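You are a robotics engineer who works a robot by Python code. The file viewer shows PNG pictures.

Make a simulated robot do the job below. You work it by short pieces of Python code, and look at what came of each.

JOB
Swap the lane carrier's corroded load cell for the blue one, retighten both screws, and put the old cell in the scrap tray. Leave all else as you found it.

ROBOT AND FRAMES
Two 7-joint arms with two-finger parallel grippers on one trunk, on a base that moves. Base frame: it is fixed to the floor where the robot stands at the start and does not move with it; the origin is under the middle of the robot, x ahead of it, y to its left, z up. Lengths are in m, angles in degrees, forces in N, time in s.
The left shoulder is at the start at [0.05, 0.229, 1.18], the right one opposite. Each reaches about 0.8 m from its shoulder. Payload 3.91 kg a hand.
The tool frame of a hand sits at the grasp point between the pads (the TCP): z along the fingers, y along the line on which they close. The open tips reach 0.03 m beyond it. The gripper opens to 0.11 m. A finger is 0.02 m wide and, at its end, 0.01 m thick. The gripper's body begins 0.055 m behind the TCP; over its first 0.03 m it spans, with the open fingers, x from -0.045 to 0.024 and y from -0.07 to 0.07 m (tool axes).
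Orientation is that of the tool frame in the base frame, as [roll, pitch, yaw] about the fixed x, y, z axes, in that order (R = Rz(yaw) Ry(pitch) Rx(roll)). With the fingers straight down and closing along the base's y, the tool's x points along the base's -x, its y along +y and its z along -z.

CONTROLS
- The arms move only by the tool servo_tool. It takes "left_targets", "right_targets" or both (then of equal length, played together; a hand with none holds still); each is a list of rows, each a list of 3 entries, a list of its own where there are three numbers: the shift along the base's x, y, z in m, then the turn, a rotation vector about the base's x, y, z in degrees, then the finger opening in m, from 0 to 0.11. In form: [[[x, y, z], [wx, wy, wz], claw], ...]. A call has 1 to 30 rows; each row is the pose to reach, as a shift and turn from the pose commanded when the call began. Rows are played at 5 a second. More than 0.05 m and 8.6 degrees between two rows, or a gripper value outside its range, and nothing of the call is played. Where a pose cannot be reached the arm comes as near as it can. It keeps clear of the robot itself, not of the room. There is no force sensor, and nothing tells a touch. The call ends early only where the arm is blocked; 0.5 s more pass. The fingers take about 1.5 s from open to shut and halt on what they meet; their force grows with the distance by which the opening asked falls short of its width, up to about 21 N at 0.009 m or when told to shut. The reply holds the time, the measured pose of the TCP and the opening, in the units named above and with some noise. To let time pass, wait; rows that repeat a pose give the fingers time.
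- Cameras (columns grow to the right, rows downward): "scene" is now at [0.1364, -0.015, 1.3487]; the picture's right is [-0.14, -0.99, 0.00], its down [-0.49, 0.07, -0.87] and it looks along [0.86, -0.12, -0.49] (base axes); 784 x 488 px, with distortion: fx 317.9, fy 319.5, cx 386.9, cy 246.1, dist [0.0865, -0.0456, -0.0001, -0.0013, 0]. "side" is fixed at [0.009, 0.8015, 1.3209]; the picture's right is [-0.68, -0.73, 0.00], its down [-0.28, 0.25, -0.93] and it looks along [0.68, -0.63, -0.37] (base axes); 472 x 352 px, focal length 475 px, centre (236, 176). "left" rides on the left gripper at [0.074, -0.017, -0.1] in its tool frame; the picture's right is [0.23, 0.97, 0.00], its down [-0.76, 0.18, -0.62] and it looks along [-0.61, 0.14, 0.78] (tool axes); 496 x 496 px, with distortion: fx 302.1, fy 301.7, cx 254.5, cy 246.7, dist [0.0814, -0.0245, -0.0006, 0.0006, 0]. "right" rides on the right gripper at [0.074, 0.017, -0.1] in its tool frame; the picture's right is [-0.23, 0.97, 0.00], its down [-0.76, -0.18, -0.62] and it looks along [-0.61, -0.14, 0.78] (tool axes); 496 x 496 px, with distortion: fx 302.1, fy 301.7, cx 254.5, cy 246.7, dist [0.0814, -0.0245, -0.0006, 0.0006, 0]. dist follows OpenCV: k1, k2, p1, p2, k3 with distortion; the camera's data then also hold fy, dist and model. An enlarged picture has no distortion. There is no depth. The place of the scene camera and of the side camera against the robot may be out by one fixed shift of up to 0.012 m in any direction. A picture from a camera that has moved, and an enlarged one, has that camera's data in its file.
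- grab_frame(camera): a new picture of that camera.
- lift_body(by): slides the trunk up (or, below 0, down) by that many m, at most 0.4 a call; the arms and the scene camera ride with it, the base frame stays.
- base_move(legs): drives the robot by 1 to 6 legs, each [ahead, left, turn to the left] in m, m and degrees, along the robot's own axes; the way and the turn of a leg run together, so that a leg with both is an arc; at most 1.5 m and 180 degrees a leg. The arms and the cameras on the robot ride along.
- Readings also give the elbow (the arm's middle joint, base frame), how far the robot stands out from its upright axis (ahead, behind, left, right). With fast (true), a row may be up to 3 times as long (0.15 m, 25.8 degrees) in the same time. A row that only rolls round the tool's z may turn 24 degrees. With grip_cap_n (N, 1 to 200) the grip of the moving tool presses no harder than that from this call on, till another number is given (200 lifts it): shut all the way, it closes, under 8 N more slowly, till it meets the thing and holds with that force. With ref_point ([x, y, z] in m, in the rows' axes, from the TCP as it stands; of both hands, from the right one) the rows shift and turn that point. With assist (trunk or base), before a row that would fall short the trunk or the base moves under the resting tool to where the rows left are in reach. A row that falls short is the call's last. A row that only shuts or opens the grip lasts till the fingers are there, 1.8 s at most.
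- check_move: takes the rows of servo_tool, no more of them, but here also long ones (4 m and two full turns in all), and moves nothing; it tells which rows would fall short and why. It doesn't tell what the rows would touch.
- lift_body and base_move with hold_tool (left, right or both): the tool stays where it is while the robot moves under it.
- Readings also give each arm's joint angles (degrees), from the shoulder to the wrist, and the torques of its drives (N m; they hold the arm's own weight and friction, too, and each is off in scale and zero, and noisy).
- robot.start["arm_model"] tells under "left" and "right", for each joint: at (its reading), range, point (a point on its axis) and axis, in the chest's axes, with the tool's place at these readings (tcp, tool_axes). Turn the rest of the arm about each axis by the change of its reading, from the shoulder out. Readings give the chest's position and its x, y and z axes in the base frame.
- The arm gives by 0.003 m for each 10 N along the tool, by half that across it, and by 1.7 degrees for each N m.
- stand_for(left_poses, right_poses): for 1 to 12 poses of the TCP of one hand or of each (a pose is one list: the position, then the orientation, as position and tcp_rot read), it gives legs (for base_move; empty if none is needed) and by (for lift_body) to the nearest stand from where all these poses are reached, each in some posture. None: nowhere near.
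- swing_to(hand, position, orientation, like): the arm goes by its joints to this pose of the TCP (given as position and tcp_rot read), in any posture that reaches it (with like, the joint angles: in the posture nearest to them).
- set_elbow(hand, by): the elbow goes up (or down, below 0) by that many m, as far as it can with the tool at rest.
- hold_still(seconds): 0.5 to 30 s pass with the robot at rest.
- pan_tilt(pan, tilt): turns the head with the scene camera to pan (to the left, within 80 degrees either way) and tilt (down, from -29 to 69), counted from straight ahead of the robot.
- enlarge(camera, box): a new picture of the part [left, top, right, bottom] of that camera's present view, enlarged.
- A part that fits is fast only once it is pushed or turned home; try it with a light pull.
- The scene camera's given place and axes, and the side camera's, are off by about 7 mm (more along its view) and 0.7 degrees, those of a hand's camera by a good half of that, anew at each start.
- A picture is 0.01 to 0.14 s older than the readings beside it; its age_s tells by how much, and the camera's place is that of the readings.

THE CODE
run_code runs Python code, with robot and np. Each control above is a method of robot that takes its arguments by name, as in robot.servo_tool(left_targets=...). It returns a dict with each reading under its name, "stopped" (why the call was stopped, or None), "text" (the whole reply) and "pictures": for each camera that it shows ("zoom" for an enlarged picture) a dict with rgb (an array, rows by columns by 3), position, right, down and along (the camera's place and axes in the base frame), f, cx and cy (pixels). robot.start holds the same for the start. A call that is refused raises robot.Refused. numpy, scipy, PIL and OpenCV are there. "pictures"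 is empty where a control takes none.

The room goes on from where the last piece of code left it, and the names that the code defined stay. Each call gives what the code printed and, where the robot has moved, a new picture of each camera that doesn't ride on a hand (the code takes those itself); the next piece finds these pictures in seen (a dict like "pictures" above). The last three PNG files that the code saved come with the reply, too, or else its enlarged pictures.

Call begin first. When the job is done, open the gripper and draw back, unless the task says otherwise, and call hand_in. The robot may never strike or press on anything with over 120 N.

Request:
begin()

```text
The code runs in /workdir/runs/start0.
time: 0.0
left_position: [0.3039, 0.285, 1.0695]
left_tcp_rot: [-180.0, 0.0, 180.0]
left_finger_gap: 0.1101
left_joint angles: [-14.7, 116.9, 24.4, 134.6, -65.9, 77.3, -128.9]
left_joint torques: [5.94, 6.2, 5.01, -2.53, -0.09, -0.01, -0.02]
left_elbow: [0.1033, 0.5057, 1.3168]
right_position: [0.4092, -0.0786, 1.0669]
right_tcp_rot: [179.9, 0.0, -180.0]
right_finger_gap: 0.11
right_joint angles: [86.6, 27.5, -71.9, 106.4, -88.2, 106.7, -101.2]
right_joint torques: [14.29, 1.15, 6.35, 0.27, 0.02, -0.06, -0.03]
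right_elbow: [0.3336, -0.3564, 1.1682]
trunk travel left (down, up): [-0.4, 0.103]
robot x, y, heading: [-0.0, -0.0006, 0.0]
stands out: [0.454, 0.295, 0.575, 0.419]
chest position: [0.0001, -0.0006, 1.1795]
chest axes: [[1.0, 0.0, 0.0], [0.0, 1.0, 0.0], [0.0, 0.0, 1.0]]
head pan, tilt: [-8.0, 29.6]
at 0 s; pictures: scene, side
```

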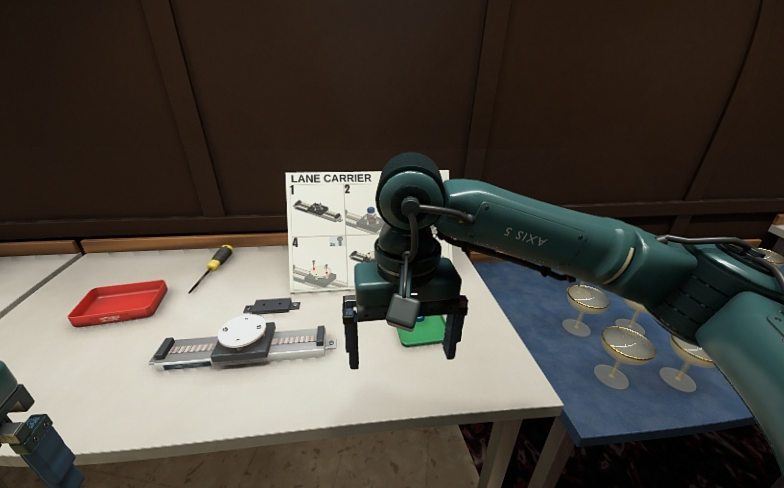

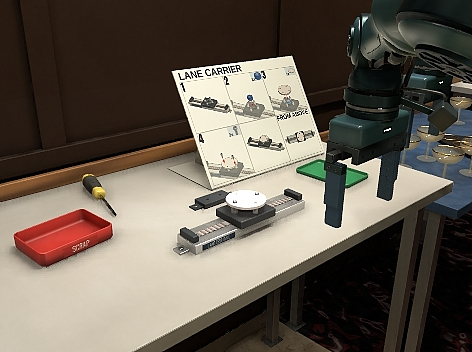

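```python
from PIL import Image
import cv2, json
def save(p, name):
    Image.fromarray(np.asarray(p['rgb']).astype(np.uint8)).save(name)
print(robot.start.keys())
print(robot.start['arm_model'])
r=robot.enlarge(camera='side', box=[165,45,335,195]); save(r['pictures']['zoom'],'a.png'); print(r['text'])
r=robot.enlarge(camera='side', box=[165,165,315,275]); save(r['pictures']['zoom'],'b.png')
r=robot.enlarge(camera='scene', box=[140,270,350,400]); save(r['pictures']['zoom'],'c.png')
print({k:v for k,v in r['pictures']['zoom'].items() if k!='rgb'})
print({k:v for k,v in robot.start['pictures']['scene'].items() if k!='rgb'})
```

```text
dict_keys(['stopped', 'text', 'time', 'left_position', 'left_tcp_rot', 'left_finger_gap', 'left_joint angles', 'left_joint torques', 'left_elbow', 'right_position', 'right_tcp_rot', 'right_finger_gap', 'right_joint angles', 'right_joint torques', 'right_elbow', 'trunk travel left (down, up)', 'robot x, y, heading', 'stands out', 'chest position', 'chest axes', 'head pan, tilt', 'pictures', 'arm_model'])
{'left': {'at': [-14.74, 116.89, 24.37, 134.62, -65.87, 77.34, -128.95], 'range': [[-66.0, 170.0], [-23.0, 147.0], [-147.0, 147.0], [2.0, 144.0], [-164.0, 164.0], [-115.0, 115.0], [-172.0, 172.0]], 'point': [[0.05, 0.1646, 0.0], [0.05, 0.229, 0.0], [0.0607, 0.3119, 0.0407], [0.1052, 0.5017, 0.1381], [0.1793, 0.4389, 0.125], [0.3043, 0.284, 0.0804], [0.3043, 0.284, 0.0254]], 'axis': [[0.0, -1.0, 0.0], [0.9671, 0.0, -0.2544], [-0.1151, -0.8919, -0.4374], [0.1924, 0.412, -0.8906], [-0.6128, 0.7593, 0.2189], [0.7781, 0.6281, -0.0003], [0.0001, 0.0004, 1.0]], 'slides': [False, False, False, False, False, False, False], 'tcp': [0.3043, 0.284, -0.1096], 'tool_axes': [[-1.0, 0.0006, 0.0001], [0.0006, 1.0, -0.0004], [-0.0001, -0.0004, -1.0]]}, 'right':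 {'at': [86.64, 27.46, -71.92, 106.43, -88.18, 106.7, -101.24], 'range': [[-66.0, 170.0], [-23.0, 147.0], [-147.0, 147.0], [2.0, 144.0], [-164.0, 164.0], [-115.0, 115.0], [-172.0, 172.0]], 'point': [[0.05, -0.1646, 0.0], [0.05, -0.229, 0.0], [0.1324, -0.2719, -0.0048], [0.3337, -0.3551, -0.0104], [0.3712, -0.269, 0.0178], [0.4093, -0.0773, 0.0764], [0.4093, -0.0773, 0.0214]], 'axis': [[0.0, -1.0, 0.0], [-0.0586, 0.0, -0.9983], [0.8858, -0.4612, -0.052], [-0.0872, -0.2754, 0.9574], [0.1867, 0.9395, 0.2873], [-0.9808, 0.1949, -0.0001], [0.0, 0.0, -1.0]], 'slides': [False, False, False, False, False, False, False], 'tcp': [0.4093, -0.0773, -0.1136], 'tool_axes': [[-1.0, 0.0, 0.0], [0.0, 1.0, 0.0], [0.0, 0.0, -1.0]]}}
2.35 times; it has an f, cx and cy of its own
{'position': array([ 0.1364, -0.015 ,  1.3487]), 'right': array([-0.1392, -0.9903,  0.    ]), 'down': array([-0.4888,  0.0687, -0.8697]), 'along': array([ 0.8612, -0.121 , -0.4936]), 'f': 1218.1, 'cx': 917.2, 'cy': -88.1, 'age_s': 0.035}
{'position': array([ 0.1364, -0.015 ,  1.3487]), 'right': array([-0.1392, -0.9903,  0.    ]), 'down': array([-0.4888,  0.0687, -0.8697]), 'along': array([ 0.8612, -0.121 , -0.4936]), 'f': 317.9, 'cx': 386.9, 'cy': 246.1, 'fy': 319.5, 'dist': array([ 0.0865, -0.0456, -0.0001, -0.0013,  0.    ]), 'model': 'radial', 'age_s': 0.035}
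at 0 s; pictures: a.png, b.png, c.png
```

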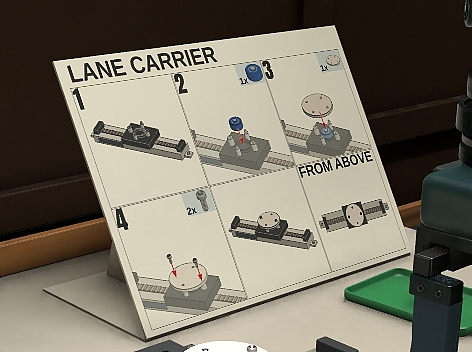

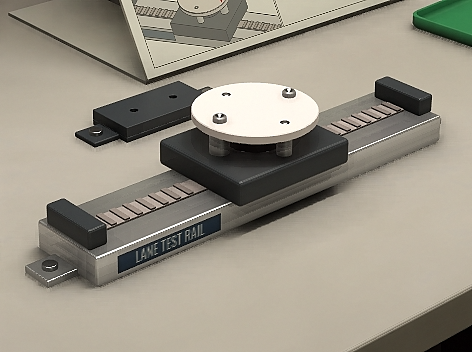

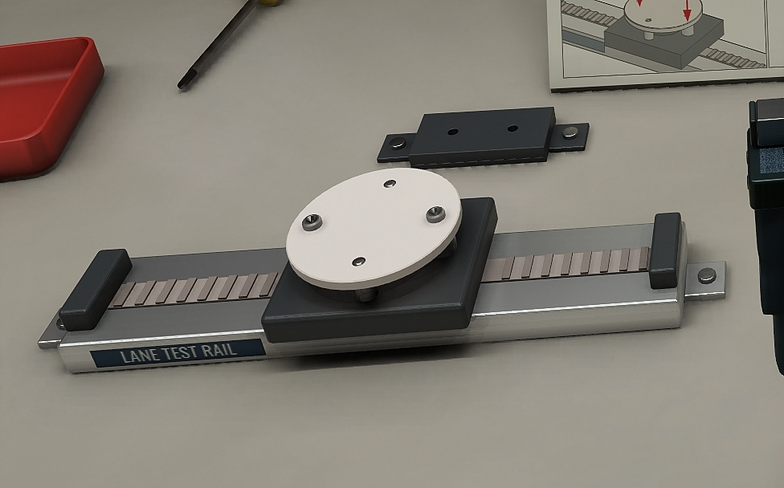

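```python
r=robot.enlarge(camera='scene', box=[180,235,260,305]); save(r['pictures']['zoom'],'a.png'); print(r['text'])
r=robot.enlarge(camera='side', box=[205,175,285,235]); save(r['pictures']['zoom'],'b.png')
r=robot.enlarge(camera='scene', box=[205,295,305,365]); save(r['pictures']['zoom'],'c.png')
```

```text
7.12 times; it has an f, cx and cy of its own
at 0 s; pictures: a.png, b.png, c.png
```

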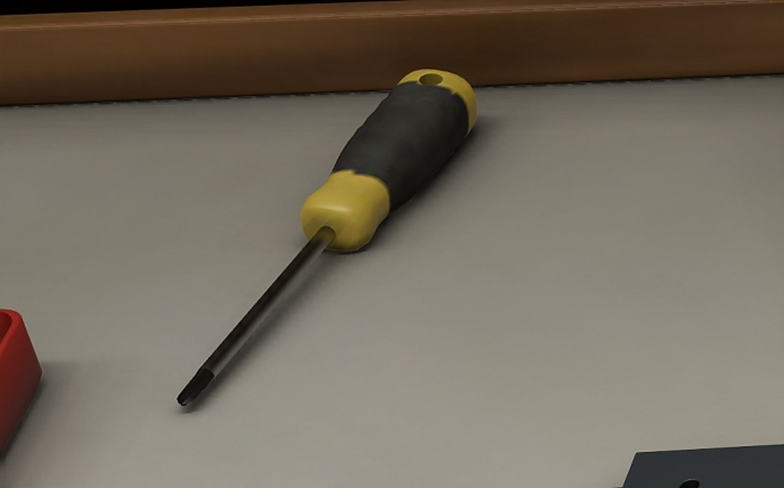

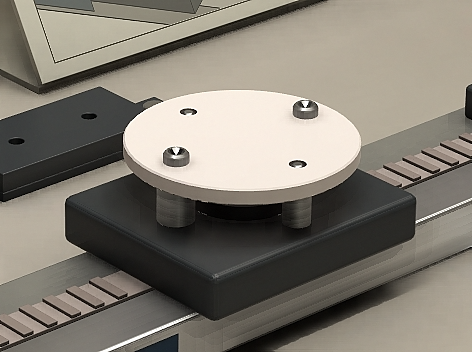

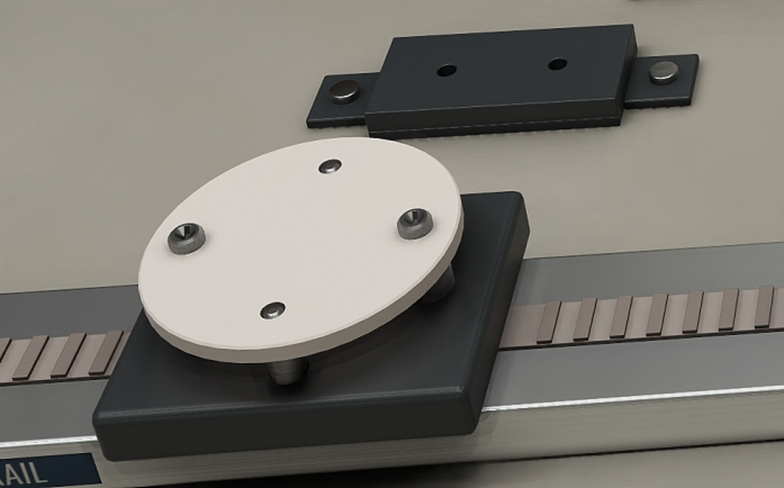

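```python
from scipy.spatial.transform import Rotation as Rot
np.set_printoptions(precision=4, suppress=True, linewidth=150)
def ray(p,u,v):
    fx=p['f']; fy=p.get('fy',fx)
    if p.get('dist') is not None:
        K=np.array([[fx,0,p['cx']],[0,fy,p['cy']],[0,0,1.]])
        x,y=cv2.undistortPoints(np.array([[[u,v]]],float),K,np.array(p['dist'],float))[0,0]
    else:
        x,y=(u-p['cx'])/fx,(v-p['cy'])/fy
    d=np.array(p['along'])+x*np.array(p['right'])+y*np.array(p['down'])
    return np.array(p['position'],float), d/np.linalg.norm(d)
def proj(p,X):
    X=np.atleast_2d(X)-np.array(p['position'])
    c=np.stack([X@np.array(p['right']),X@np.array(p['down']),X@np.array(p['along'])],1)
    fx=p['f']; fy=p.get('fy',fx)
    K=np.array([[fx,0,p['cx']],[0,fy,p['cy']],[0,0,1.]])
    d=np.array(p['dist'],float) if p.get('dist') is not None else np.zeros(5)
    return cv2.projectPoints(c,np.zeros(3),np.zeros(3),K,d)[0][:,0,:]
def onz(p,u,v,z):
    o,d=ray(p,u,v); return o+d*(z-o[2])/d[2]
def tri(rays):
    A=np.zeros((3,3));b=np.zeros(3)
    for o,d in rays:
        M=np.eye(3)-np.outer(d,d);A+=M;b+=M@o
    X=np.linalg.solve(A,b)
    return X,[np.linalg.norm(np.cross(X-o,d)) for o,d in rays]
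def zoom(cam,box,name=None):
    r=robot.enlarge(camera=cam,box=[int(round(b)) for b in box]); p=r['pictures']['zoom']
    if name: save(p,name)
    return p
def grab(cam,name=None):
    r=robot.grab_frame(camera=cam); p=r['pictures'][cam]
    if name: save(p,name)
    return p
ps=zoom('side',[205,175,285,235]); pc=zoom('scene',[205,295,305,365])
for n,a,b in [('screwL',(176,152),(186,233)),('screwR',(305,105),(415,218)),('pinF',(297,164),(272,311)),('pinB',(188,111),(329,166)),('holeL',(16,141),(446,70)),('holeR',(89,116),(557,64))]:
    print(n,tri([ray(ps,*a),ray(pc,*b)]))
pl=grab('left','a.png'); pr=grab('right','b.png')
print({k:v for k,v in pr.items() if k!='rgb'})
```

```text
screwL (array([0.6335, 0.2233, 0.9179]), [np.float64(0.0066918549309058824), np.float64(0.0066918549309060125)])
screwR (array([0.6318, 0.1632, 0.9175]), [np.float64(0.006964557318631749), np.float64(0.0069645573186314065)])
pinF (array([0.6043, 0.1945, 0.9145]), [np.float64(0.006745935515156343), np.float64(0.00674593551515649)])
pinB (array([0.6602, 0.1928, 0.9146]), [np.float64(0.007086439416432177), np.float64(0.007086439416432058)])
holeL (array([0.7617, 0.1883, 0.8664]), [np.float64(0.007927428036297254), np.float64(0.007927428036297073)])
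holeR (array([0.7604, 0.1522, 0.8661]), [np.float64(0.008134023024729466), np.float64(0.008134023024729431)])
{'position': array([ 0.3369, -0.0609,  1.1665]), 'right': array([ 0.2276,  0.9737, -0.0006]), 'down': array([ 0.7612, -0.1776,  0.6237]), 'along': array([ 0.6072, -0.1424, -0.7816]), 'f': 302.1, 'cx': 254.5, 'cy': 246.7, 'fy': 301.7, 'dist': array([ 0.0814, -0.0245, -0.0006,  0.0006,  0.    ]), 'model': 'radial', 'age_s': 0.037}
at 0 s; pictures: a.png, b.png
```

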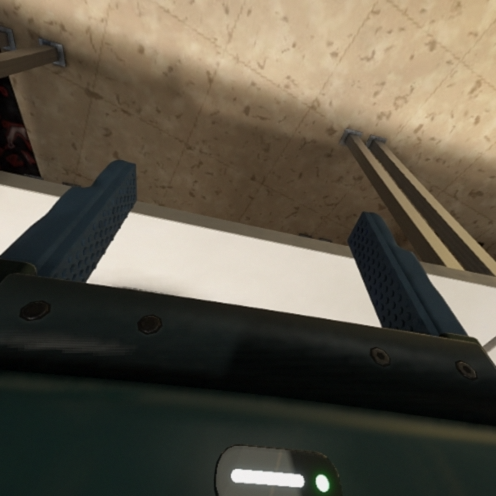

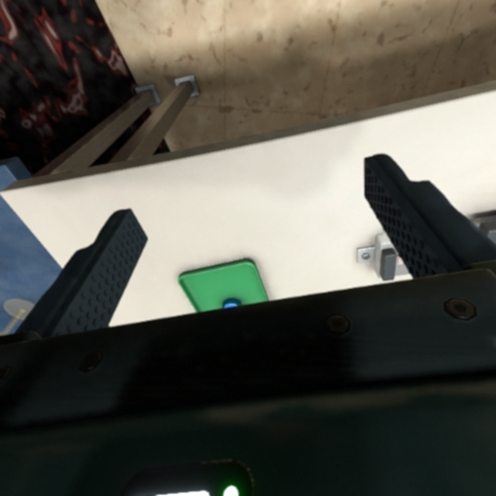

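```python
p0=robot.start['pictures']['scene']
for n,a in [('edge1',(300,434)),('edge2',(562,406)),('edge0',(10,452)),('tray',(118,305)),('tip',(190,291)),('hend',(228,250)),('green',(425,335)),('cardL',(290,292)),('back',(150,253))]:
    print(n,onz(p0,*a,0.85))
def lin(n,shift,rot=(0,0,0),claw=0.11):
    return [[list(map(float,np.array(shift)*(i+1)/n)),list(map(float,np.array(rot)*(i+1)/n)),claw] for i in range(n)]
rows=lin(6,[-0.08,-0.2,0.03])
print(robot.check_move(right_targets=rows)['text'])
r=robot.servo_tool(right_targets=rows); print(r['text'])
zoom('scene',[280,165,470,300],'a.png')
zoom('scene',[385,295,465,355],'b.png')
```

```text
edge1 [0.4475 0.0762 0.85  ]
edge2 [ 0.4357 -0.3512  0.85  ]
edge0 [0.4759 0.4991 0.85  ]
tray [0.8197 0.5206 0.85  ]
tip [0.8514 0.3796 0.85  ]
hend [1.0502 0.3462 0.85  ]
green [ 0.6186 -0.1645  0.85  ]
cardL [0.8098 0.1365 0.85  ]
back [1.0632 0.563  0.85  ]
every row is in reach
time: 1.7
left_position: [0.304, 0.285, 1.0695]
left_tcp_rot: [-179.9, 0.0, 180.0]
left_finger_gap: 0.1101
left_joint angles: [-15.1, 116.9, 24.0, 134.8, -66.4, 76.7, -128.8]
left_joint torques: [5.74, 6.48, 5.11, -2.45, -0.12, 0.01, 0.01]
left_elbow: [0.1067, 0.5012, 1.3207]
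right_position: [0.329, -0.2768, 1.0959]
right_tcp_rot: [179.8, 0.1, -179.9]
right_finger_gap: 0.11
right_joint angles: [94.5, 71.2, -72.6, 128.6, -75.0, 105.6, -120.4]
right_joint torques: [9.53, 0.09, 5.3, -1.08, 0.03, 0.02, 0.01]
right_elbow: [0.167, -0.5164, 1.1965]
right joints allow a turn about the tool's z of: [290.0, -50.0]
trunk travel left (down, up): [-0.4, 0.103]
robot x, y, heading: [-0.0, -0.0006, 0.0]
stands out: [0.375, 0.295, 0.575, 0.581]
chest position: [0.0007, 0.0001, 1.1836]
chest axes: [[1.0, 0.0001, -0.0001], [-0.0001, 1.0, -0.0001], [0.0001, 0.0001, 1.0]]
head pan, tilt: [-8.0, 29.6]
at 2 s; pictures: scene, side, a.png, b.png
```

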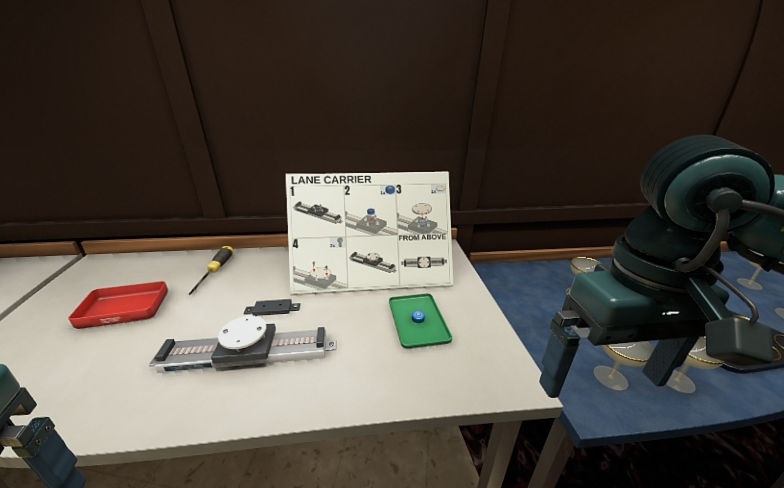

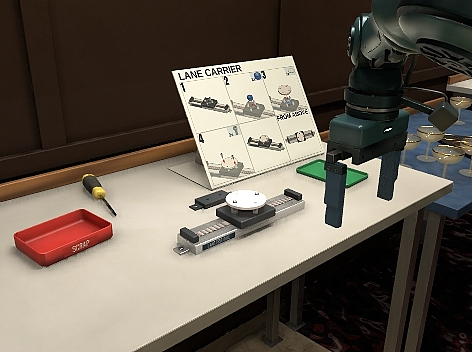

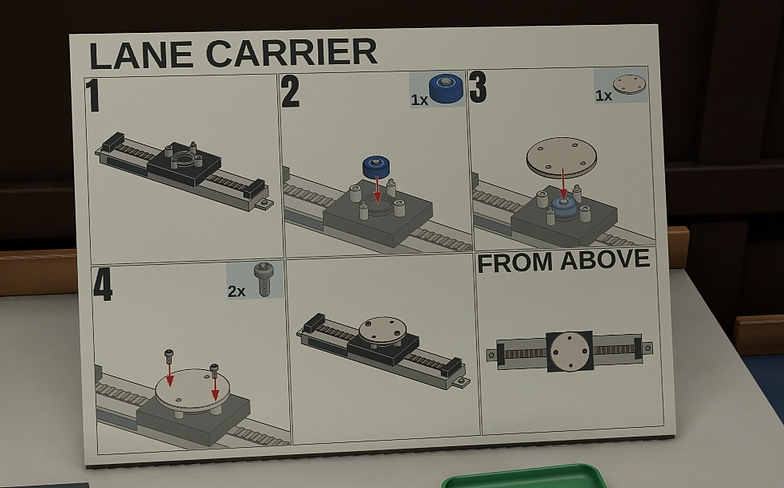

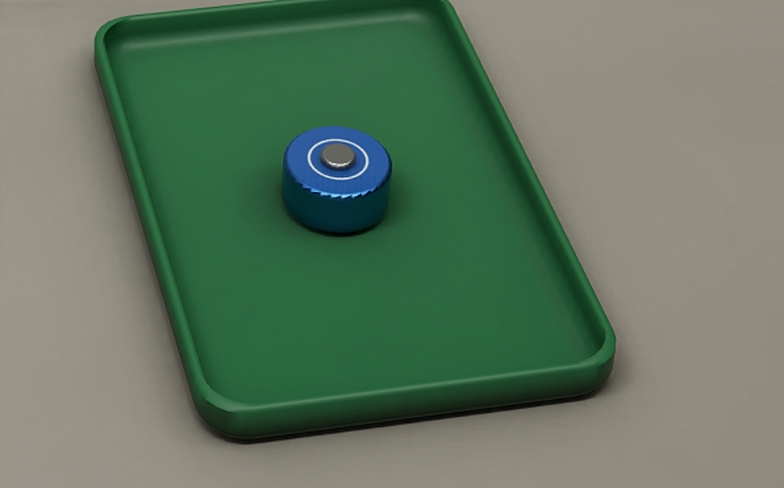

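```python
zoom('scene',[345,182,452,240],'a.png')
zoom('scene',[288,232,352,292],'b.png')
zoom('scene',[398,238,452,285],'c.png')
```

```text
at 2 s; pictures: a.png, b.png, c.png
```

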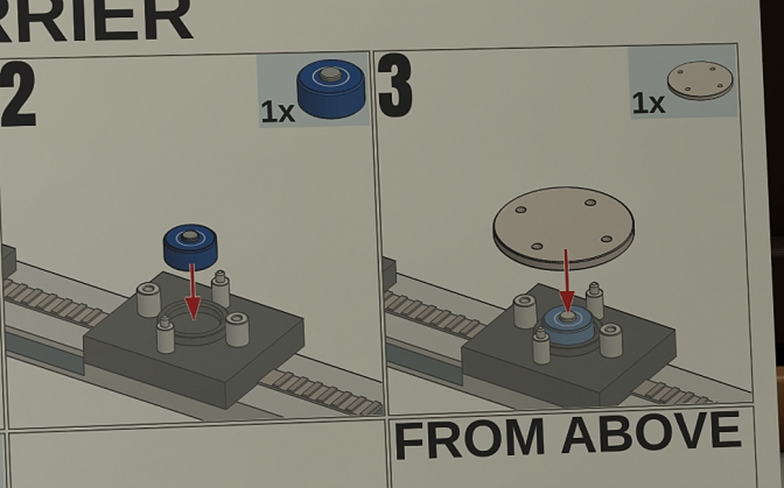

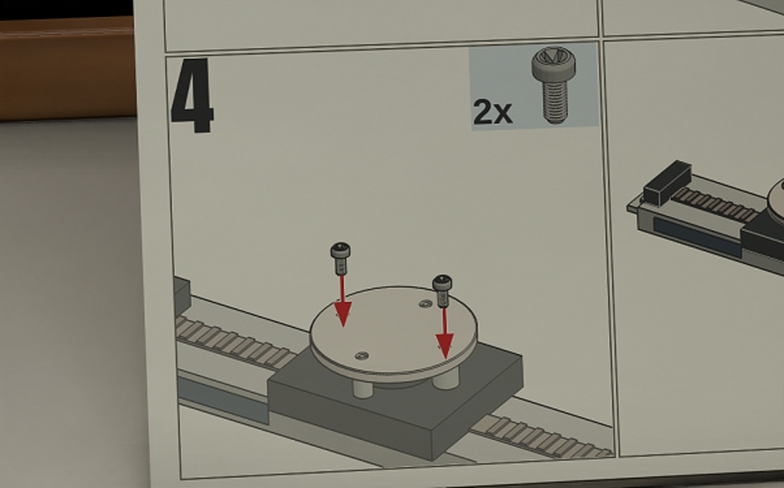

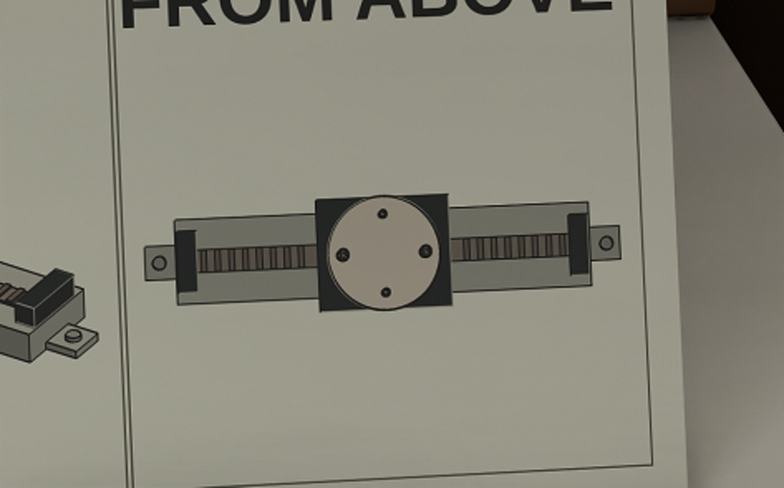

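```python
for i in range(4):
    r=robot.hold_still(seconds=0.5); print(r['right_position'],r['right_tcp_rot'],r['left_position'],r['left_tcp_rot'],r['chest position'])
print(r.keys())
r=robot.grab_frame(camera='left'); print(r.keys())
print(robot.stand_for(left_poses=[[0.97,0.36,0.87,180,0,180]])['text'])
print(robot.stand_for(left_poses=[[0.97,0.36,0.87,180,0,90]])['text'])
print(robot.stand_for(left_poses=[[0.97,0.36,0.87,180,0,0]])['text'])
print(robot.stand_for(left_poses=[[0.63,0.19,0.92,180,0,180],[0.76,0.17,0.89,180,0,180],[0.8,0.5,0.9,180,0,180]],right_poses=[[0.63,0.22,1.09,180,0,180],[0.63,0.16,1.09,180,0,0]])['text'])
```

```text
[0.3294, -0.2766, 1.0959] [179.9, 0.0, -180.0] [0.304, 0.285, 1.0695] [-180.0, 0.0, 180.0] [0.0006, 0.0001, 1.1836]
[0.3294, -0.2765, 1.0959] [179.9, 0.0, -180.0] [0.3039, 0.285, 1.0695] [-180.0, 0.0, 180.0] [0.0006, 0.0, 1.1836]
[0.3294, -0.2765, 1.0959] [179.9, 0.0, -180.0] [0.3039, 0.285, 1.0695] [-180.0, 0.0, 180.0] [0.0006, 0.0, 1.1836]
[0.3294, -0.2765, 1.0959] [179.9, 0.0, -180.0] [0.3039, 0.285, 1.0695] [-180.0, 0.0, 180.0] [0.0006, 0.0, 1.1836]
dict_keys(['stopped', 'text', 'time', 'left_position', 'left_tcp_rot', 'left_finger_gap', 'left_joint angles', 'left_joint torques', 'left_elbow', 'right_position', 'right_tcp_rot', 'right_finger_gap', 'right_joint angles', 'right_joint torques', 'right_elbow', 'trunk travel left (down, up)', 'robot x, y, heading', 'stands out', 'chest position', 'chest axes', 'head pan, tilt', 'pictures'])
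dict_keys(['stopped', 'text', 'taken', 'pictures'])
legs: [[0.3, 0.225, 0.0], [0.0, 0.0, -90.0]]
by: -0.2
legs: [[0.3, 0.225, 0.0], [0.0, 0.0, -90.0]]
by: -0.2
legs: [[0.3, 0.225, 0.0], [0.0, 0.0, -90.0]]
by: -0.2
legs: [[0.3, 0.15, 0.0]]
by: 0.0
at 4 s; pictures: scene, side
```

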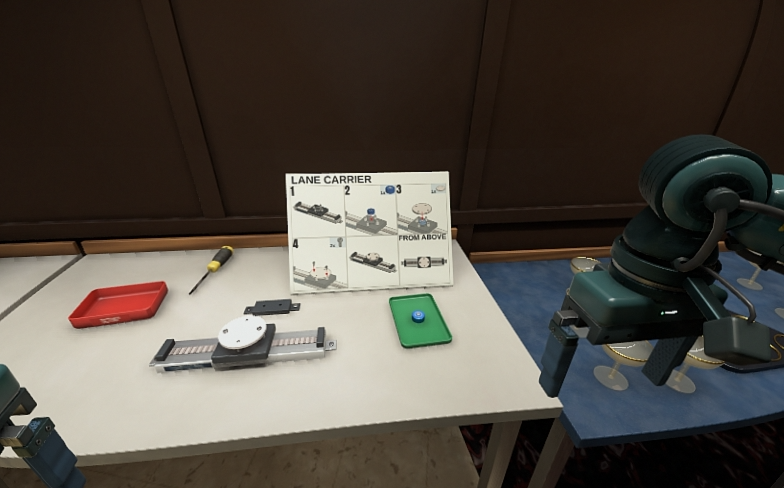

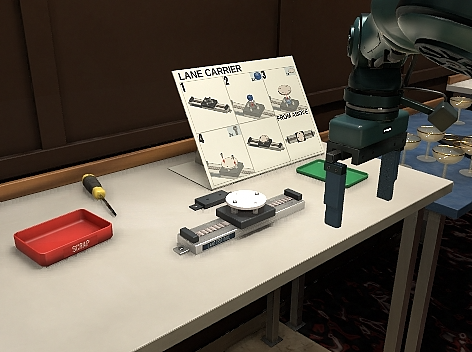

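```python
r=robot.pan_tilt(pan=0,tilt=69); print(r['text'])
pd=grab('scene','a.png')
r=robot.pan_tilt(pan=45,tilt=55)
pd2=grab('scene','b.png')
r=robot.pan_tilt(pan=10,tilt=40)
```

```text
time: 5.2
left_position: [0.3039, 0.285, 1.0695]
left_tcp_rot: [-180.0, 0.0, 180.0]
left_finger_gap: 0.1101
left_joint angles: [-15.1, 116.9, 24.0, 134.8, -66.4, 76.7, -128.8]
left_joint torques: [5.91, 5.92, 5.11, -2.61, -0.08, 0.0, -0.04]
left_elbow: [0.1067, 0.5012, 1.3207]
right_position: [0.3294, -0.2765, 1.0959]
right_tcp_rot: [179.9, 0.0, -180.0]
right_finger_gap: 0.11
right_joint angles: [94.5, 71.0, -72.7, 128.5, -75.0, 105.8, -120.2]
right_joint torques: [8.99, 0.53, 5.56, -0.85, 0.03, -0.07, -0.04]
right_elbow: [0.1665, -0.5154, 1.1981]
trunk travel left (down, up): [-0.4, 0.103]
robot x, y, heading: [-0.0, -0.0006, 0.0]
stands out: [0.376, 0.295, 0.575, 0.581]
chest position: [0.0006, 0.0, 1.1836]
chest axes: [[1.0, 0.0, 0.0], [0.0, 1.0, 0.0], [0.0, 0.0, 1.0]]
head pan, tilt: [0.0, 68.8]
at 8 s; pictures: scene, side, a.png, b.png
```

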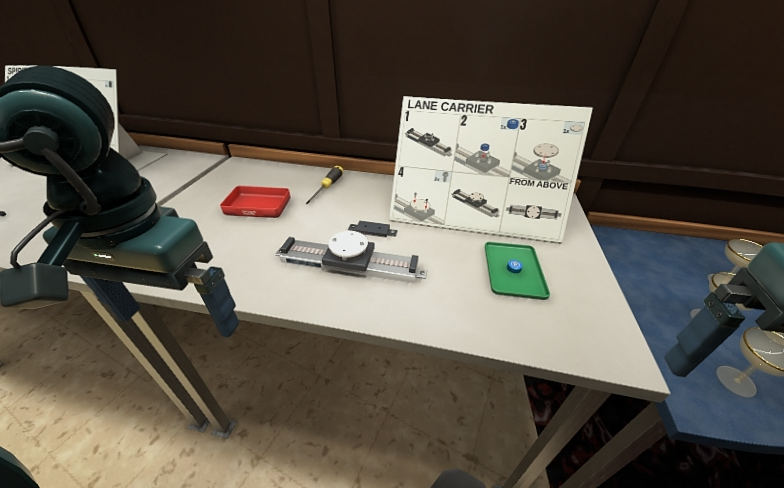

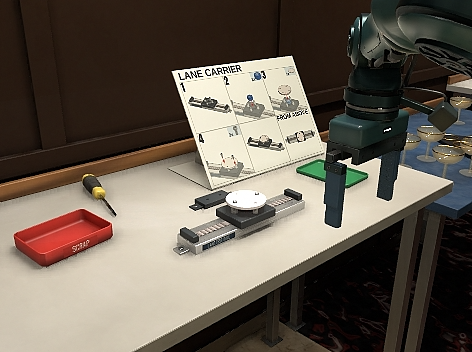

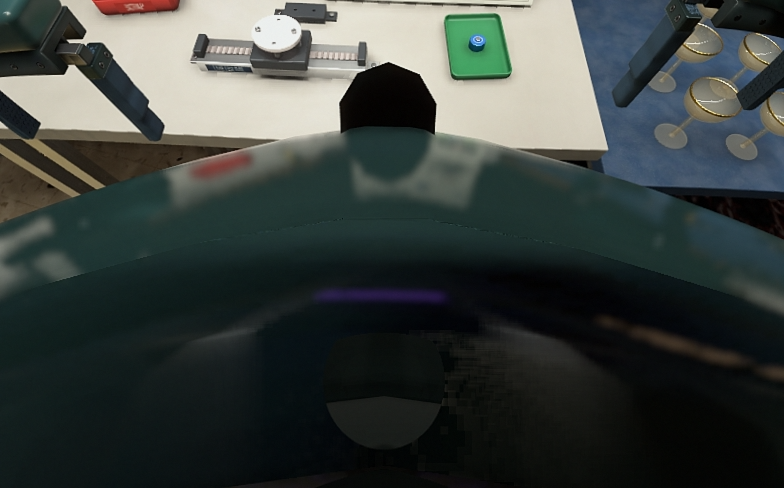

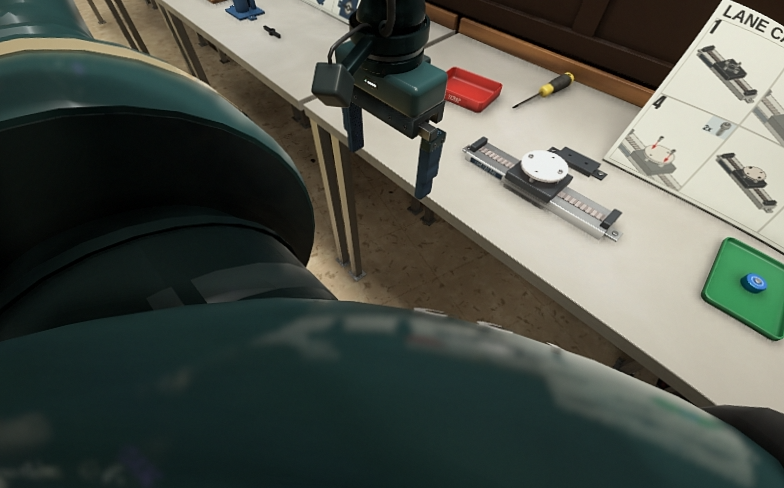

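```python
from scipy.optimize import least_squares
AM=robot.start['arm_model']
def fk(hand,q):
    m=AM[hand]; R=np.eye(3); t=np.zeros(3); pts=[]
    for i in range(7):
        a=np.array(m['axis'][i]);a=a/np.linalg.norm(a); p=np.array(m['point'][i])
        pts.append(R@p+t)
        Ri=Rot.from_rotvec(a*np.radians(q[i]-m['at'][i])).as_matrix()
        t=R@(p-Ri@p)+t; R=R@Ri
    return R@np.array(m['tcp'])+t, R@np.array(m['tool_axes']).T, np.array(pts)
def eul(e): return Rot.from_euler('xyz',e,degrees=True).as_matrix()
def toeul(R): return Rot.from_matrix(R).as_euler('xyz',degrees=True)
def rv(v): return Rot.from_rotvec(np.radians(v)).as_matrix()
def torv(R): return np.degrees(Rot.from_matrix(R).as_rotvec())
def ik(hand,P,R,chest,q0,w=1e-4):
    rg=np.array(AM[hand]['range'])
    q0=np.clip(q0,rg[:,0]+2.01,rg[:,1]-2.01)
    def f(q):
        p,r_,_=fk(hand,q); return np.r_[p+chest-P,0.3*Rot.from_matrix(r_@R.T).as_rotvec(),w*np.radians(q-q0)]
    s=least_squares(f,q0,bounds=(rg[:,0]+2,rg[:,1]-2))
    return s.x,np.linalg.norm(s.fun[:6])
print(fk('right',r['right_joint angles'])[0]+r['chest position'], r['right_position'])
pp=seen['scene']
for n,a in [('legL',(222,432)),('legL2',(200,425))]: print(n,onz(pp,*a,0))
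print(onz(pp,605,392,0.82), onz(pp,668,395,0.85), onz(pp,460,470,0.3))
# screwdriver triangulation
a=zoom('scene',[295,155,355,215],'a.png'); b=zoom('side',[70,165,130,225],'b.png')
pdrv=(a,b)
```

```text
[ 0.3298 -0.2773  1.0954] [0.3294, -0.2765, 1.0959]
legL [0.5142 0.7176 0.    ]
legL2 [0.5234 0.8137 0.    ]
[ 0.4375 -0.28    0.82  ] [ 0.4316 -0.3523  0.85  ] [ 0.4509 -0.1265  0.3   ]
at 8 s; pictures: a.png, b.png
```

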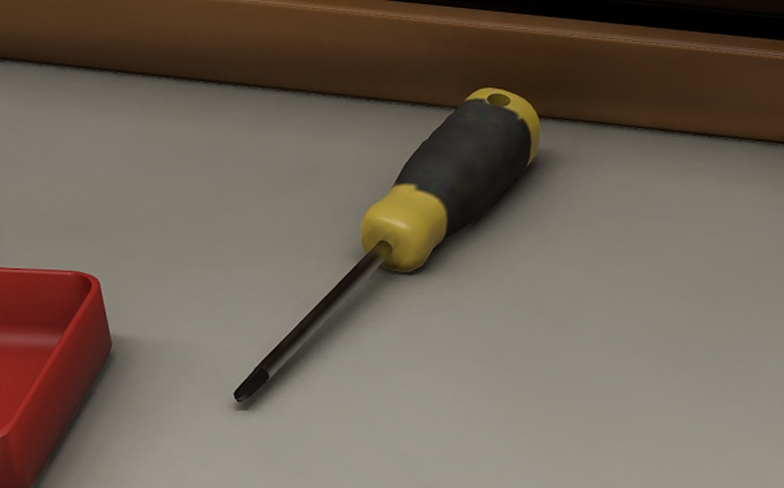

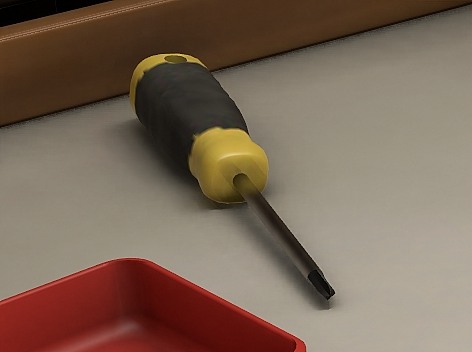

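```python
for n,u,v in [('tip',(239,398),(330,295)),('root',(385,247),(240,180)),('hole',(498,99),(175,59))]:
    print(n,tri([ray(pdrv[0],*u),ray(pdrv[1],*v)]))
rng=np.random.default_rng(0)
def reach(hand,P,R,chest,n=8,q0=None):
    rg=np.array(AM[hand]['range']); best=None
    for i in range(n):
        q=rng.uniform(rg[:,0],rg[:,1]) if (i>0 or q0 is None) else np.array(q0)
        q,e=ik(hand,np.array(P),R,np.array(chest),q)
        if best is None or e<best[1]: best=(q,e)
        if e<1e-3: break
    return best
Rdown=eul([180,0,180])
for bx in [0.2,0.25,0.3]:
  for cz in [1.18,1.08,0.98]:
    for tilt in [0,15,30]:
        R=rv([0,0,-10])@rv([0,-tilt,0])@Rdown
        q,e=reach('left',[0.96,0.36,0.87],R,[bx,0.15,cz],n=3,q0=r['left_joint angles'])
        print(bx,cz,tilt,np.round(q),round(e,4))
```

```text
tip (array([0.8422, 0.3733, 0.8567]), [np.float64(0.00997265049213186), np.float64(0.009972650492131958)])
root (array([0.9429, 0.3548, 0.8621]), [np.float64(0.010991734726155703), np.float64(0.010991734726156206)])
hole (array([1.0296, 0.336 , 0.8815]), [np.float64(0.01169436730138321), np.float64(0.011694367301383103)])
0.2 1.18 0 [  82.   -4.  129.    8. -128.  -68.  -12.] 0.093
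0.2 1.18 15 [  80.   -4.  114.    8. -109.  -57.  -14.] 0.0545
0.2 1.18 30 [  73.    1.  -20.    7. -155.   49.  169.] 0.0201
0.2 1.08 0 [  89.    9.  -95.   25.  -90.   79. -170.] 0.0934
0.2 1.08 15 [ 84.   1. -27.   8.  29. -72.  -8.] 0.0437
0.2 1.08 30 [ 83.   2. -46.   8.  50. -58.  -8.] 0.0061
0.2 0.98 0 [ 95.   2. -74.   7.  74. -89.  -5.] 0.0875
0.2 0.98 15 [ 97.  -4. 107.   8.  76.  76. 167.] 0.0463
0.2 0.98 30 [ 91.   0. -11.   8.  16. -68. -10.] 0.0066
0.25 1.18 0 [ 79.  -5.  80.   8. 101.  75. 168.] 0.0509
0.25 1.18 15 [ 77.  -4.  70.   8. -66. -64. -14.] 0.0116
0.25 1.18 30 [ 55.  -2.   5.  41.   1. -67. -13.] 0.0
0.25 1.08 0 [ 91.  -4. 145.   8.  36.  81. 169.] 0.0417
0.25 1.08 15 [ 90.  -4. 127.   8.  57.  70. 167.] 0.0009
0.25 1.08 30 [  63.    6.   -9.   46. -162.   79.  170.] 0.0233
0.25 0.98 0 [  95.   -1.  -17.    4. -162.   94.  170.] 0.047
0.25 0.98 15 [  99.   -4.  121.    8. -118.  -80.  -12.] 0.0041
0.25 0.98 30 [ 82. -21.  55.  50. 133.  83. 149.] 0.0
0.3 1.18 0 [ 77.   1. -53.   8.  52. -80.  -5.] 0.0091
0.3 1.18 15 [ 89. -21. 121.  47.  77.  54. 144.] 0.0
0.3 1.18 30 [ 72.  31. -85.  65.  63. -52.  30.] 0.0
0.3 1.08 0 [  89.   14.  -91.   33.  -90.   87. -170.] 0.0137
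0.3 1.08 15 [109. -17. 145.  54.  51.  53. 149.] 0.0
0.3 1.08 30 [ 100.   32. -116.   71.  -92.   47. -146.] 0.0
0.3 0.98 0 [ 100.    1. -124.    7.  125.  -95.   -5.] 0.0036
0.3 0.98 15 [ 108.   22. -115.   52.  110.  -72.   16.] 0.0
0.3 0.98 30 [ 123.  -21.  145.   70. -114.  -46.  -46.] 0.0056
at 8 s; pictures: none, as the robot has not moved
```

```python
r=robot.pan_tilt(pan=80,tilt=10); grab('scene','a.png')
r=robot.pan_tilt(pan=10,tilt=40)
```

```text
at 12 s; pictures: scene, side, a.png
```

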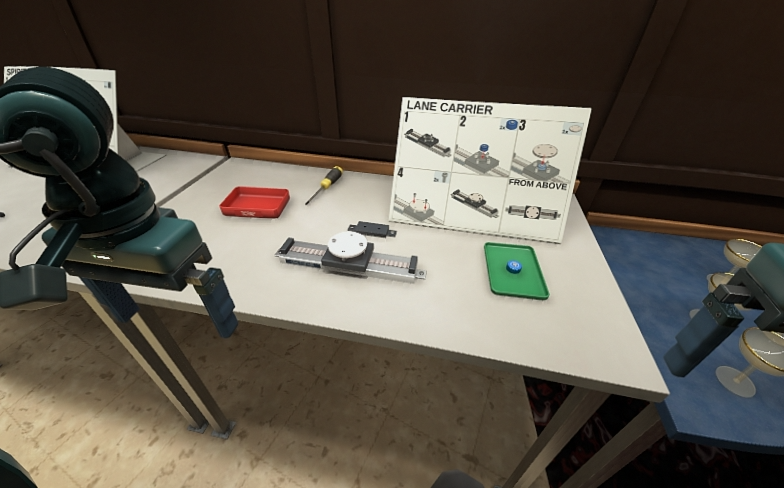

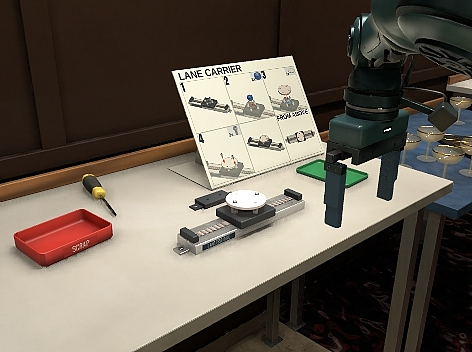

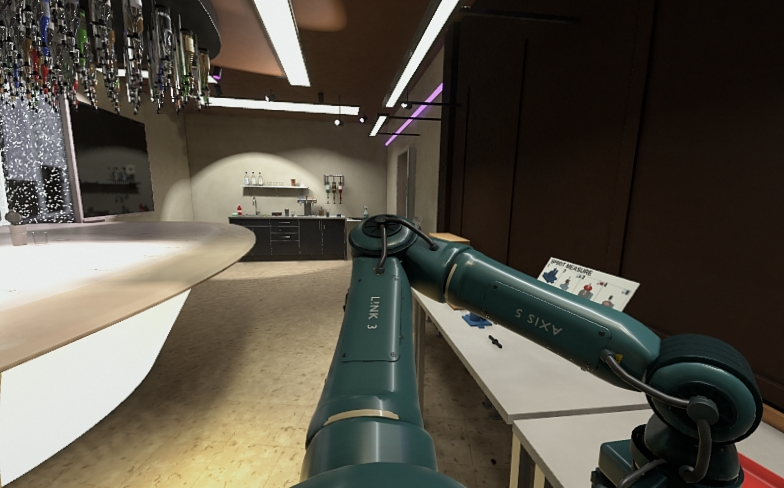

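```python
r=robot.base_move(legs=[[0,0.17,0],[0.17,0,0]]); print(r['text'])
r=robot.pan_tilt(pan=0,tilt=42)
```

```text
time: 15.2
left_position: [0.4749, 0.4523, 1.0707]
left_tcp_rot: [-180.0, 0.0, 180.0]
left_finger_gap: 0.1101
left_joint angles: [-15.1, 116.9, 24.0, 134.8, -66.4, 76.7, -128.8]
left_joint torques: [5.97, 5.88, 5.0, -2.47, -0.05, 0.01, -0.02]
left_elbow: [0.275, 0.6715, 1.3209]
right_position: [0.5004, -0.1069, 1.0939]
right_tcp_rot: [179.9, 0.0, -179.9]
right_finger_gap: 0.11
right_joint angles: [94.4, 71.1, -72.7, 128.6, -75.1, 105.7, -120.3]
right_joint torques: [9.31, 0.67, 5.62, -0.97, 0.05, -0.04, -0.04]
right_elbow: [0.3387, -0.3449, 1.1987]
trunk travel left (down, up): [-0.404, 0.099]
robot x, y, heading: [0.1655, 0.1677, -0.0]
stands out: [0.376, 0.295, 0.574, 0.581]
chest position: [0.17, 0.1697, 1.1828]
chest axes: [[1.0, 0.0009, -0.0005], [-0.0009, 1.0, 0.0], [0.0005, 0.0, 1.0]]
head pan, tilt: [10.0, 39.9]
at 16 s; pictures: scene, side
```

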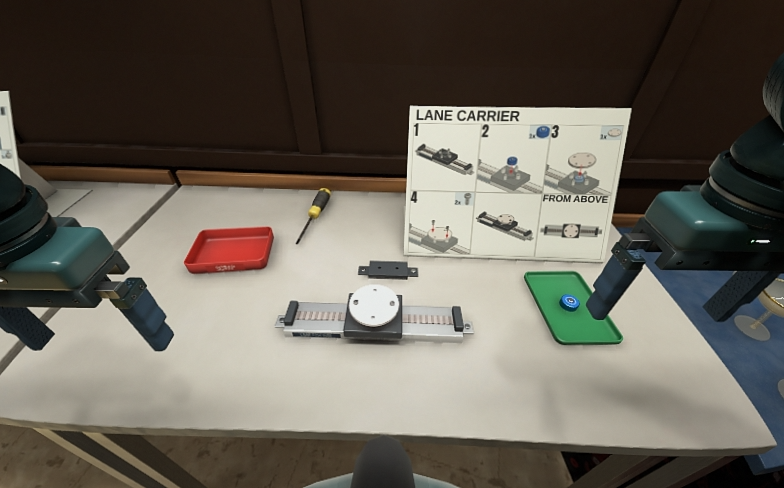

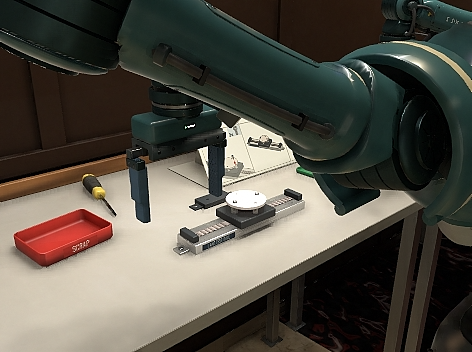

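```python
S={}; CL={'left':0.11,'right':0.11}
def upd(r):
    if 'left_position' in r: S.update({k:v for k,v in r.items() if k not in('pictures',)})
    if r.get('stopped'): print('STOPPED:',r['stopped'])
    return r
def wait(t=0.5): return upd(robot.hold_still(seconds=t))
def pose(h): return np.array(S[h+'_position'],float), eul(S[h+'_tcp_rot'])
def show(h): print(h,S[h+'_position'],S[h+'_tcp_rot'],'gap',S[h+'_finger_gap'],'q',S[h+'_joint angles'],'chest',S['chest position'])
def rows_rel(shift,rot,claw,step=0.03,astep=7.0):
    n=max(1,int(np.ceil(np.linalg.norm(shift)/step-1e-9)),int(np.ceil(np.linalg.norm(rot)/astep-1e-9)))
    return lin(n,shift,rot,claw)
def play(h,rows,**kw):
    return upd(robot.servo_tool(**{h+'_targets':rows},**kw))
def rel(h,shift=(0,0,0),rot=(0,0,0),claw=None,step=0.03,astep=7.0,**kw):
    if claw is not None: CL[h]=claw
    shift=np.array(shift,float); rot=np.array(rot,float)
    n=len(rows_rel(shift,rot,CL[h],step,astep)); k=int(np.ceil(n/30))
    for i in range(k):
        r=play(h,rows_rel(shift/k,rot/k,CL[h],step,astep),**kw)
        if r.get('stopped'): print(r['text']); return r
    return r
def go(h,P,R=None,claw=None,step=0.03,astep=7.0,fix=1,tol=0.0003,check=True):
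    p,Rm=pose(h)
    if R is None: R=Rm
    P=np.array(P,float)
    if check:
        t=robot.check_move(**{h+'_targets':rows_rel(P-p,torv(R@Rm.T),CL[h],0.06,15)})['text']
        if 'every row is in reach' not in t: raise RuntimeError(t)
    r=rel(h,P-p,torv(R@Rm.T),claw,step,astep)
    if r.get('stopped'): raise RuntimeError('stopped')
    for i in range(fix):
        wait(0.5)
        p,Rm=pose(h); d=P-p; w=torv(R@Rm.T)
        if np.linalg.norm(d)<tol and np.linalg.norm(w)<0.15: break
        if np.linalg.norm(d)>0.008: print('large error',d,w); break
        r=rel(h,d,w)
    return r
def grip(h,c,n=1,**kw):
    CL[h]=c
    return play(h,[[[0,0,0],[0,0,0],c]]*n,**kw)
def Rd(yaw=0,tilt=0): return rv([0,0,yaw])@rv([0,-tilt,0])@Rdown
def zoomat(cam,X,half,name=None,p=None):
    if p is None: p=grab(cam)
    u,v=proj(p,X)[0]; H,W=p['rgb'].shape[:2]
    hw=half*W/H
    u=np.clip(u,hw,W-hw); v=np.clip(v,half,H-half)
    return zoom(cam,[u-hw,v-half,u+hw,v+half],name)
wait()
C0=np.array([0.632,0.193,0.914])
go('left',[0.60,0.21,1.0],Rd(0))
show('left')
p=grab('left','a.png'); z=zoomat('left',C0,90,'b.png',p)
print({k:v for k,v in z.items() if k!='rgb'}); print({k:v for k,v in p.items() if k!='rgb'})
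```

```text
Traceback (most recent call last):
  File "code12", line 51, in <module>
    go('left',[0.60,0.21,1.0],Rd(0))
    ~~^^^^^^^^^^^^^^^^^^^^^^^^^^^^^^
  File "code12", line 29, in go
    if 'every row is in reach' not in t: raise RuntimeError(t)
                                         ^^^^^^^^^^^^^^^^^^^^^
RuntimeError: left hand would fall short: row 4, 5 (row 4: joint 1, 2 at its end (1 is at the shoulder); short by 0.021 m and 0.0 degrees; another posture of the arm reaches the last pose; with assist the robot looks for a place from which the rows are in reach)
at 17 s; pictures: scene, side
```

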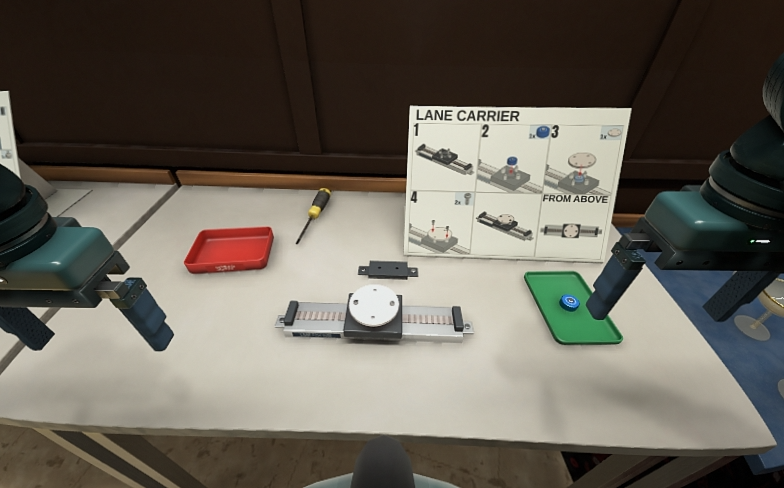

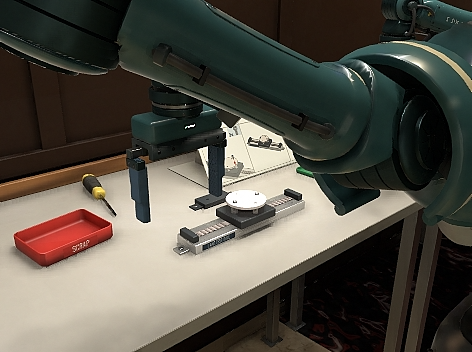

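```python
chest=np.array(S['chest position'])
def sols(h,P,R,n=40,chest=None):
    chest=np.array(S['chest position']) if chest is None else np.array(chest)
    rg=np.array(AM[h]['range']); out=[]
    for i in range(n):
        q,e=ik(h,np.array(P),R,chest,rng.uniform(rg[:,0],rg[:,1]))
        if e<1e-3:
            m=np.min(np.minimum(q-rg[:,0],rg[:,1]-q)); out.append((m,q,fk(h,q)[2][3]+chest))
    out.sort(key=lambda t:-t[0]); return out
for m,q,e in sols('left',[0.60,0.25,1.03],Rd(0)): print(round(m),np.round(q),e)
print()
for m,q,e in sols('left',[0.55,0.42,1.07],Rd(0)): print(round(m),np.round(q),e)
```

```text
35 [ 109.   28. -106.  103.  105.  -80.   72.] [0.4905 0.5257 1.2682]
32 [ 116.   25. -115.  103.  -69.   73. -110.] [0.483  0.5148 1.3009]
29 [102.  29. -98. 103. 100. -86.  73.] [0.4956 0.5313 1.2379]
28 [ 101.   29.  -96.  103.  -81.   87. -106.] [0.4963 0.5318 1.2333]
24 [ 97.  29. -91. 103.  96. -91.  74.] [0.4985 0.5329 1.2149]
7 [ 135.   11. -140.  103.  -44.   53. -125.] [0.4472 0.4456 1.3895]
2 [  73.   24.  -62.  103.   79. -113.   73.] [0.5    0.5098 1.1065]
2 [  73.   24.  -62.  103.   79. -113.   73.] [0.5    0.5098 1.1065]
2 [  73.   24.  -62.  103.   79. -113.   73.] [0.5    0.5098 1.1065]
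2 [  73.   24.  -62.  103.   79. -113.   73.] [0.5    0.5098 1.1065]
2 [  73.   24.  -62.  103.   79. -113.   73.] [0.5    0.5098 1.1065]
2 [ 138.    7. -145.  103.  -37.   49. -130.] [0.4377 0.4247 1.403 ]

24 [ 118.   61. -108.  120.  105.  -90.   57.] [0.3701 0.6607 1.2562]
24 [ 120.   61. -109.  120.  106.  -89.   57.] [0.3692 0.6601 1.26  ]
21 [ 109.   62.  -97.  120.  -77.   94. -122.] [0.3752 0.6631 1.2339]
19 [ -47.  123.   54.  120.  -70.   81. -126.] [0.3607 0.65   1.2995]
19 [ 104.   62.  -91.  120.  -79.   96. -121.] [0.3779 0.6635 1.2221]
15 [-33. 132.  35. 120. 118. -70.  49.] [0.3496 0.6232 1.3543]
14 [  95.   62.  -81.  120.   99. -101.   59.] [0.3829 0.6627 1.2007]
12 [-54. 121.  63. 120. 108. -86.  56.] [0.3654 0.6565 1.2776]
2 [-23. 145.  20. 120. 131. -57.  39.] [0.3396 0.5729 1.4107]
2 [-23. 145.  20. 120. 131. -57.  39.] [0.3394 0.571  1.4123]
2 [-23. 145.  20. 120. 131. -57.  39.] [0.3394 0.571  1.4123]
2 [ 148.   48. -145.  120.  -61.   70. -131.] [0.3493 0.6221 1.3559]
2 [  73.   57.  -54.  120.  -87.  113. -119.] [0.3975 0.6505 1.1419]
2 [  73.   57.  -54.  120.   93. -113.   61.] [0.3974 0.6505 1.142 ]
2 [  73.   57.  -54.  120.  -87.  113. -119.] [0.3975 0.6505 1.1419]
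2 [ 148.   48. -145.  120.  -61.   70. -131.] [0.3493 0.6221 1.3559]
2 [  73.   57.  -54.  120.   93. -113.   61.] [0.3974 0.6505 1.142 ]
2 [  73.   57.  -54.  120.  -87.  113. -119.] [0.3975 0.6505 1.1419]
2 [ 148.   48. -145.  120.  119.  -70.   49.] [0.3492 0.6221 1.3559]
at 17 s; pictures: none, as the robot has not moved
```

```python
try:
    r=upd(robot.swing_to(hand='left',position=[0.53,0.42,1.09],orientation=[180,0,180],like=[118,61,-108,120,105,-90,57])); print(r['text'])
except robot.Refused as e: print('refused',e)
```

```text
time: 21.9
left_position: [0.5299, 0.4216, 1.0893]
left_tcp_rot: [-179.9, 0.1, 180.0]
left_finger_gap: 0.1101
left_joint angles: [117.7, 63.5, -101.6, 123.2, 107.5, -94.3, 59.2]
left_joint torques: [8.33, -3.33, 6.16, -2.1, -0.14, 0.03, -0.06]
left_elbow: [0.3586, 0.666, 1.2491]
right_position: [0.5002, -0.1079, 1.0947]
right_tcp_rot: [179.9, 0.1, -180.0]
right_finger_gap: 0.11
right_joint angles: [95.6, 71.1, -73.4, 128.4, -74.6, 105.7, -120.3]
right_joint torques: [8.54, 0.08, 5.6, -1.06, 0.04, -0.06, -0.08]
right_elbow: [0.3415, -0.3473, 1.198]
trunk travel left (down, up): [-0.404, 0.099]
robot x, y, heading: [0.1718, 0.1697, 0.2]
stands out: [0.406, 0.295, 0.562, 0.581]
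chest position: [0.1716, 0.1689, 1.1816]
chest axes: [[1.0, 0.0009, -0.0002], [-0.0009, 1.0, -0.0002], [0.0002, 0.0002, 1.0]]
head pan, tilt: [0.0, 42.1]
at 22 s; pictures: scene, side
```

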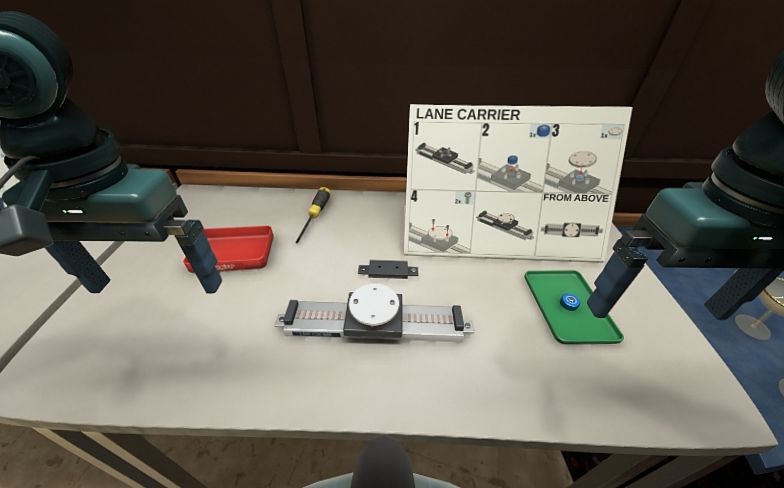

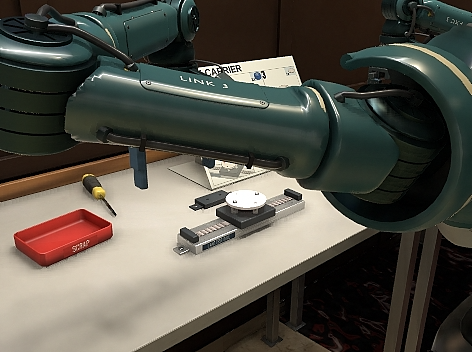

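```python
C0=np.array([0.632,0.193,0.914])
go('left',[0.61,0.21,0.99],Rd(0))
show('left')
p=grab('left','a.png'); z=zoomat('left',C0,90,'b.png',p)
print({k:v for k,v in z.items() if k!='rgb'}); print({k:v for k,v in p.items() if k!='rgb'})
```

```text
left [0.6102, 0.2094, 0.9916] [-180.0, 0.0, 179.9] gap 0.1101 q [101.4, 20.4, -104.6, 97.4, 99.4, -78.3, 74.6] chest [0.1719, 0.17, 1.1849]
{'position': array([0.5374, 0.1922, 1.0908]), 'right': array([-0.227 ,  0.9739,  0.0013]), 'down': array([0.7613, 0.1766, 0.6238]), 'along': array([ 0.6073,  0.1425, -0.7816]), 'f': 840.4, 'cx': 336.4, 'cy': 407.7, 'age_s': 0.026}
{'position': array([0.5374, 0.1922, 1.0908]), 'right': array([-0.227 ,  0.9739,  0.0013]), 'down': array([0.7613, 0.1766, 0.6238]), 'along': array([ 0.6073,  0.1425, -0.7816]), 'f': 302.1, 'cx': 254.5, 'cy': 246.7, 'fy': 301.7, 'dist': array([ 0.0814, -0.0245, -0.0006,  0.0006,  0.    ]), 'model': 'radial', 'age_s': 0.026}
at 25 s; pictures: scene, side, a.png, b.png
```

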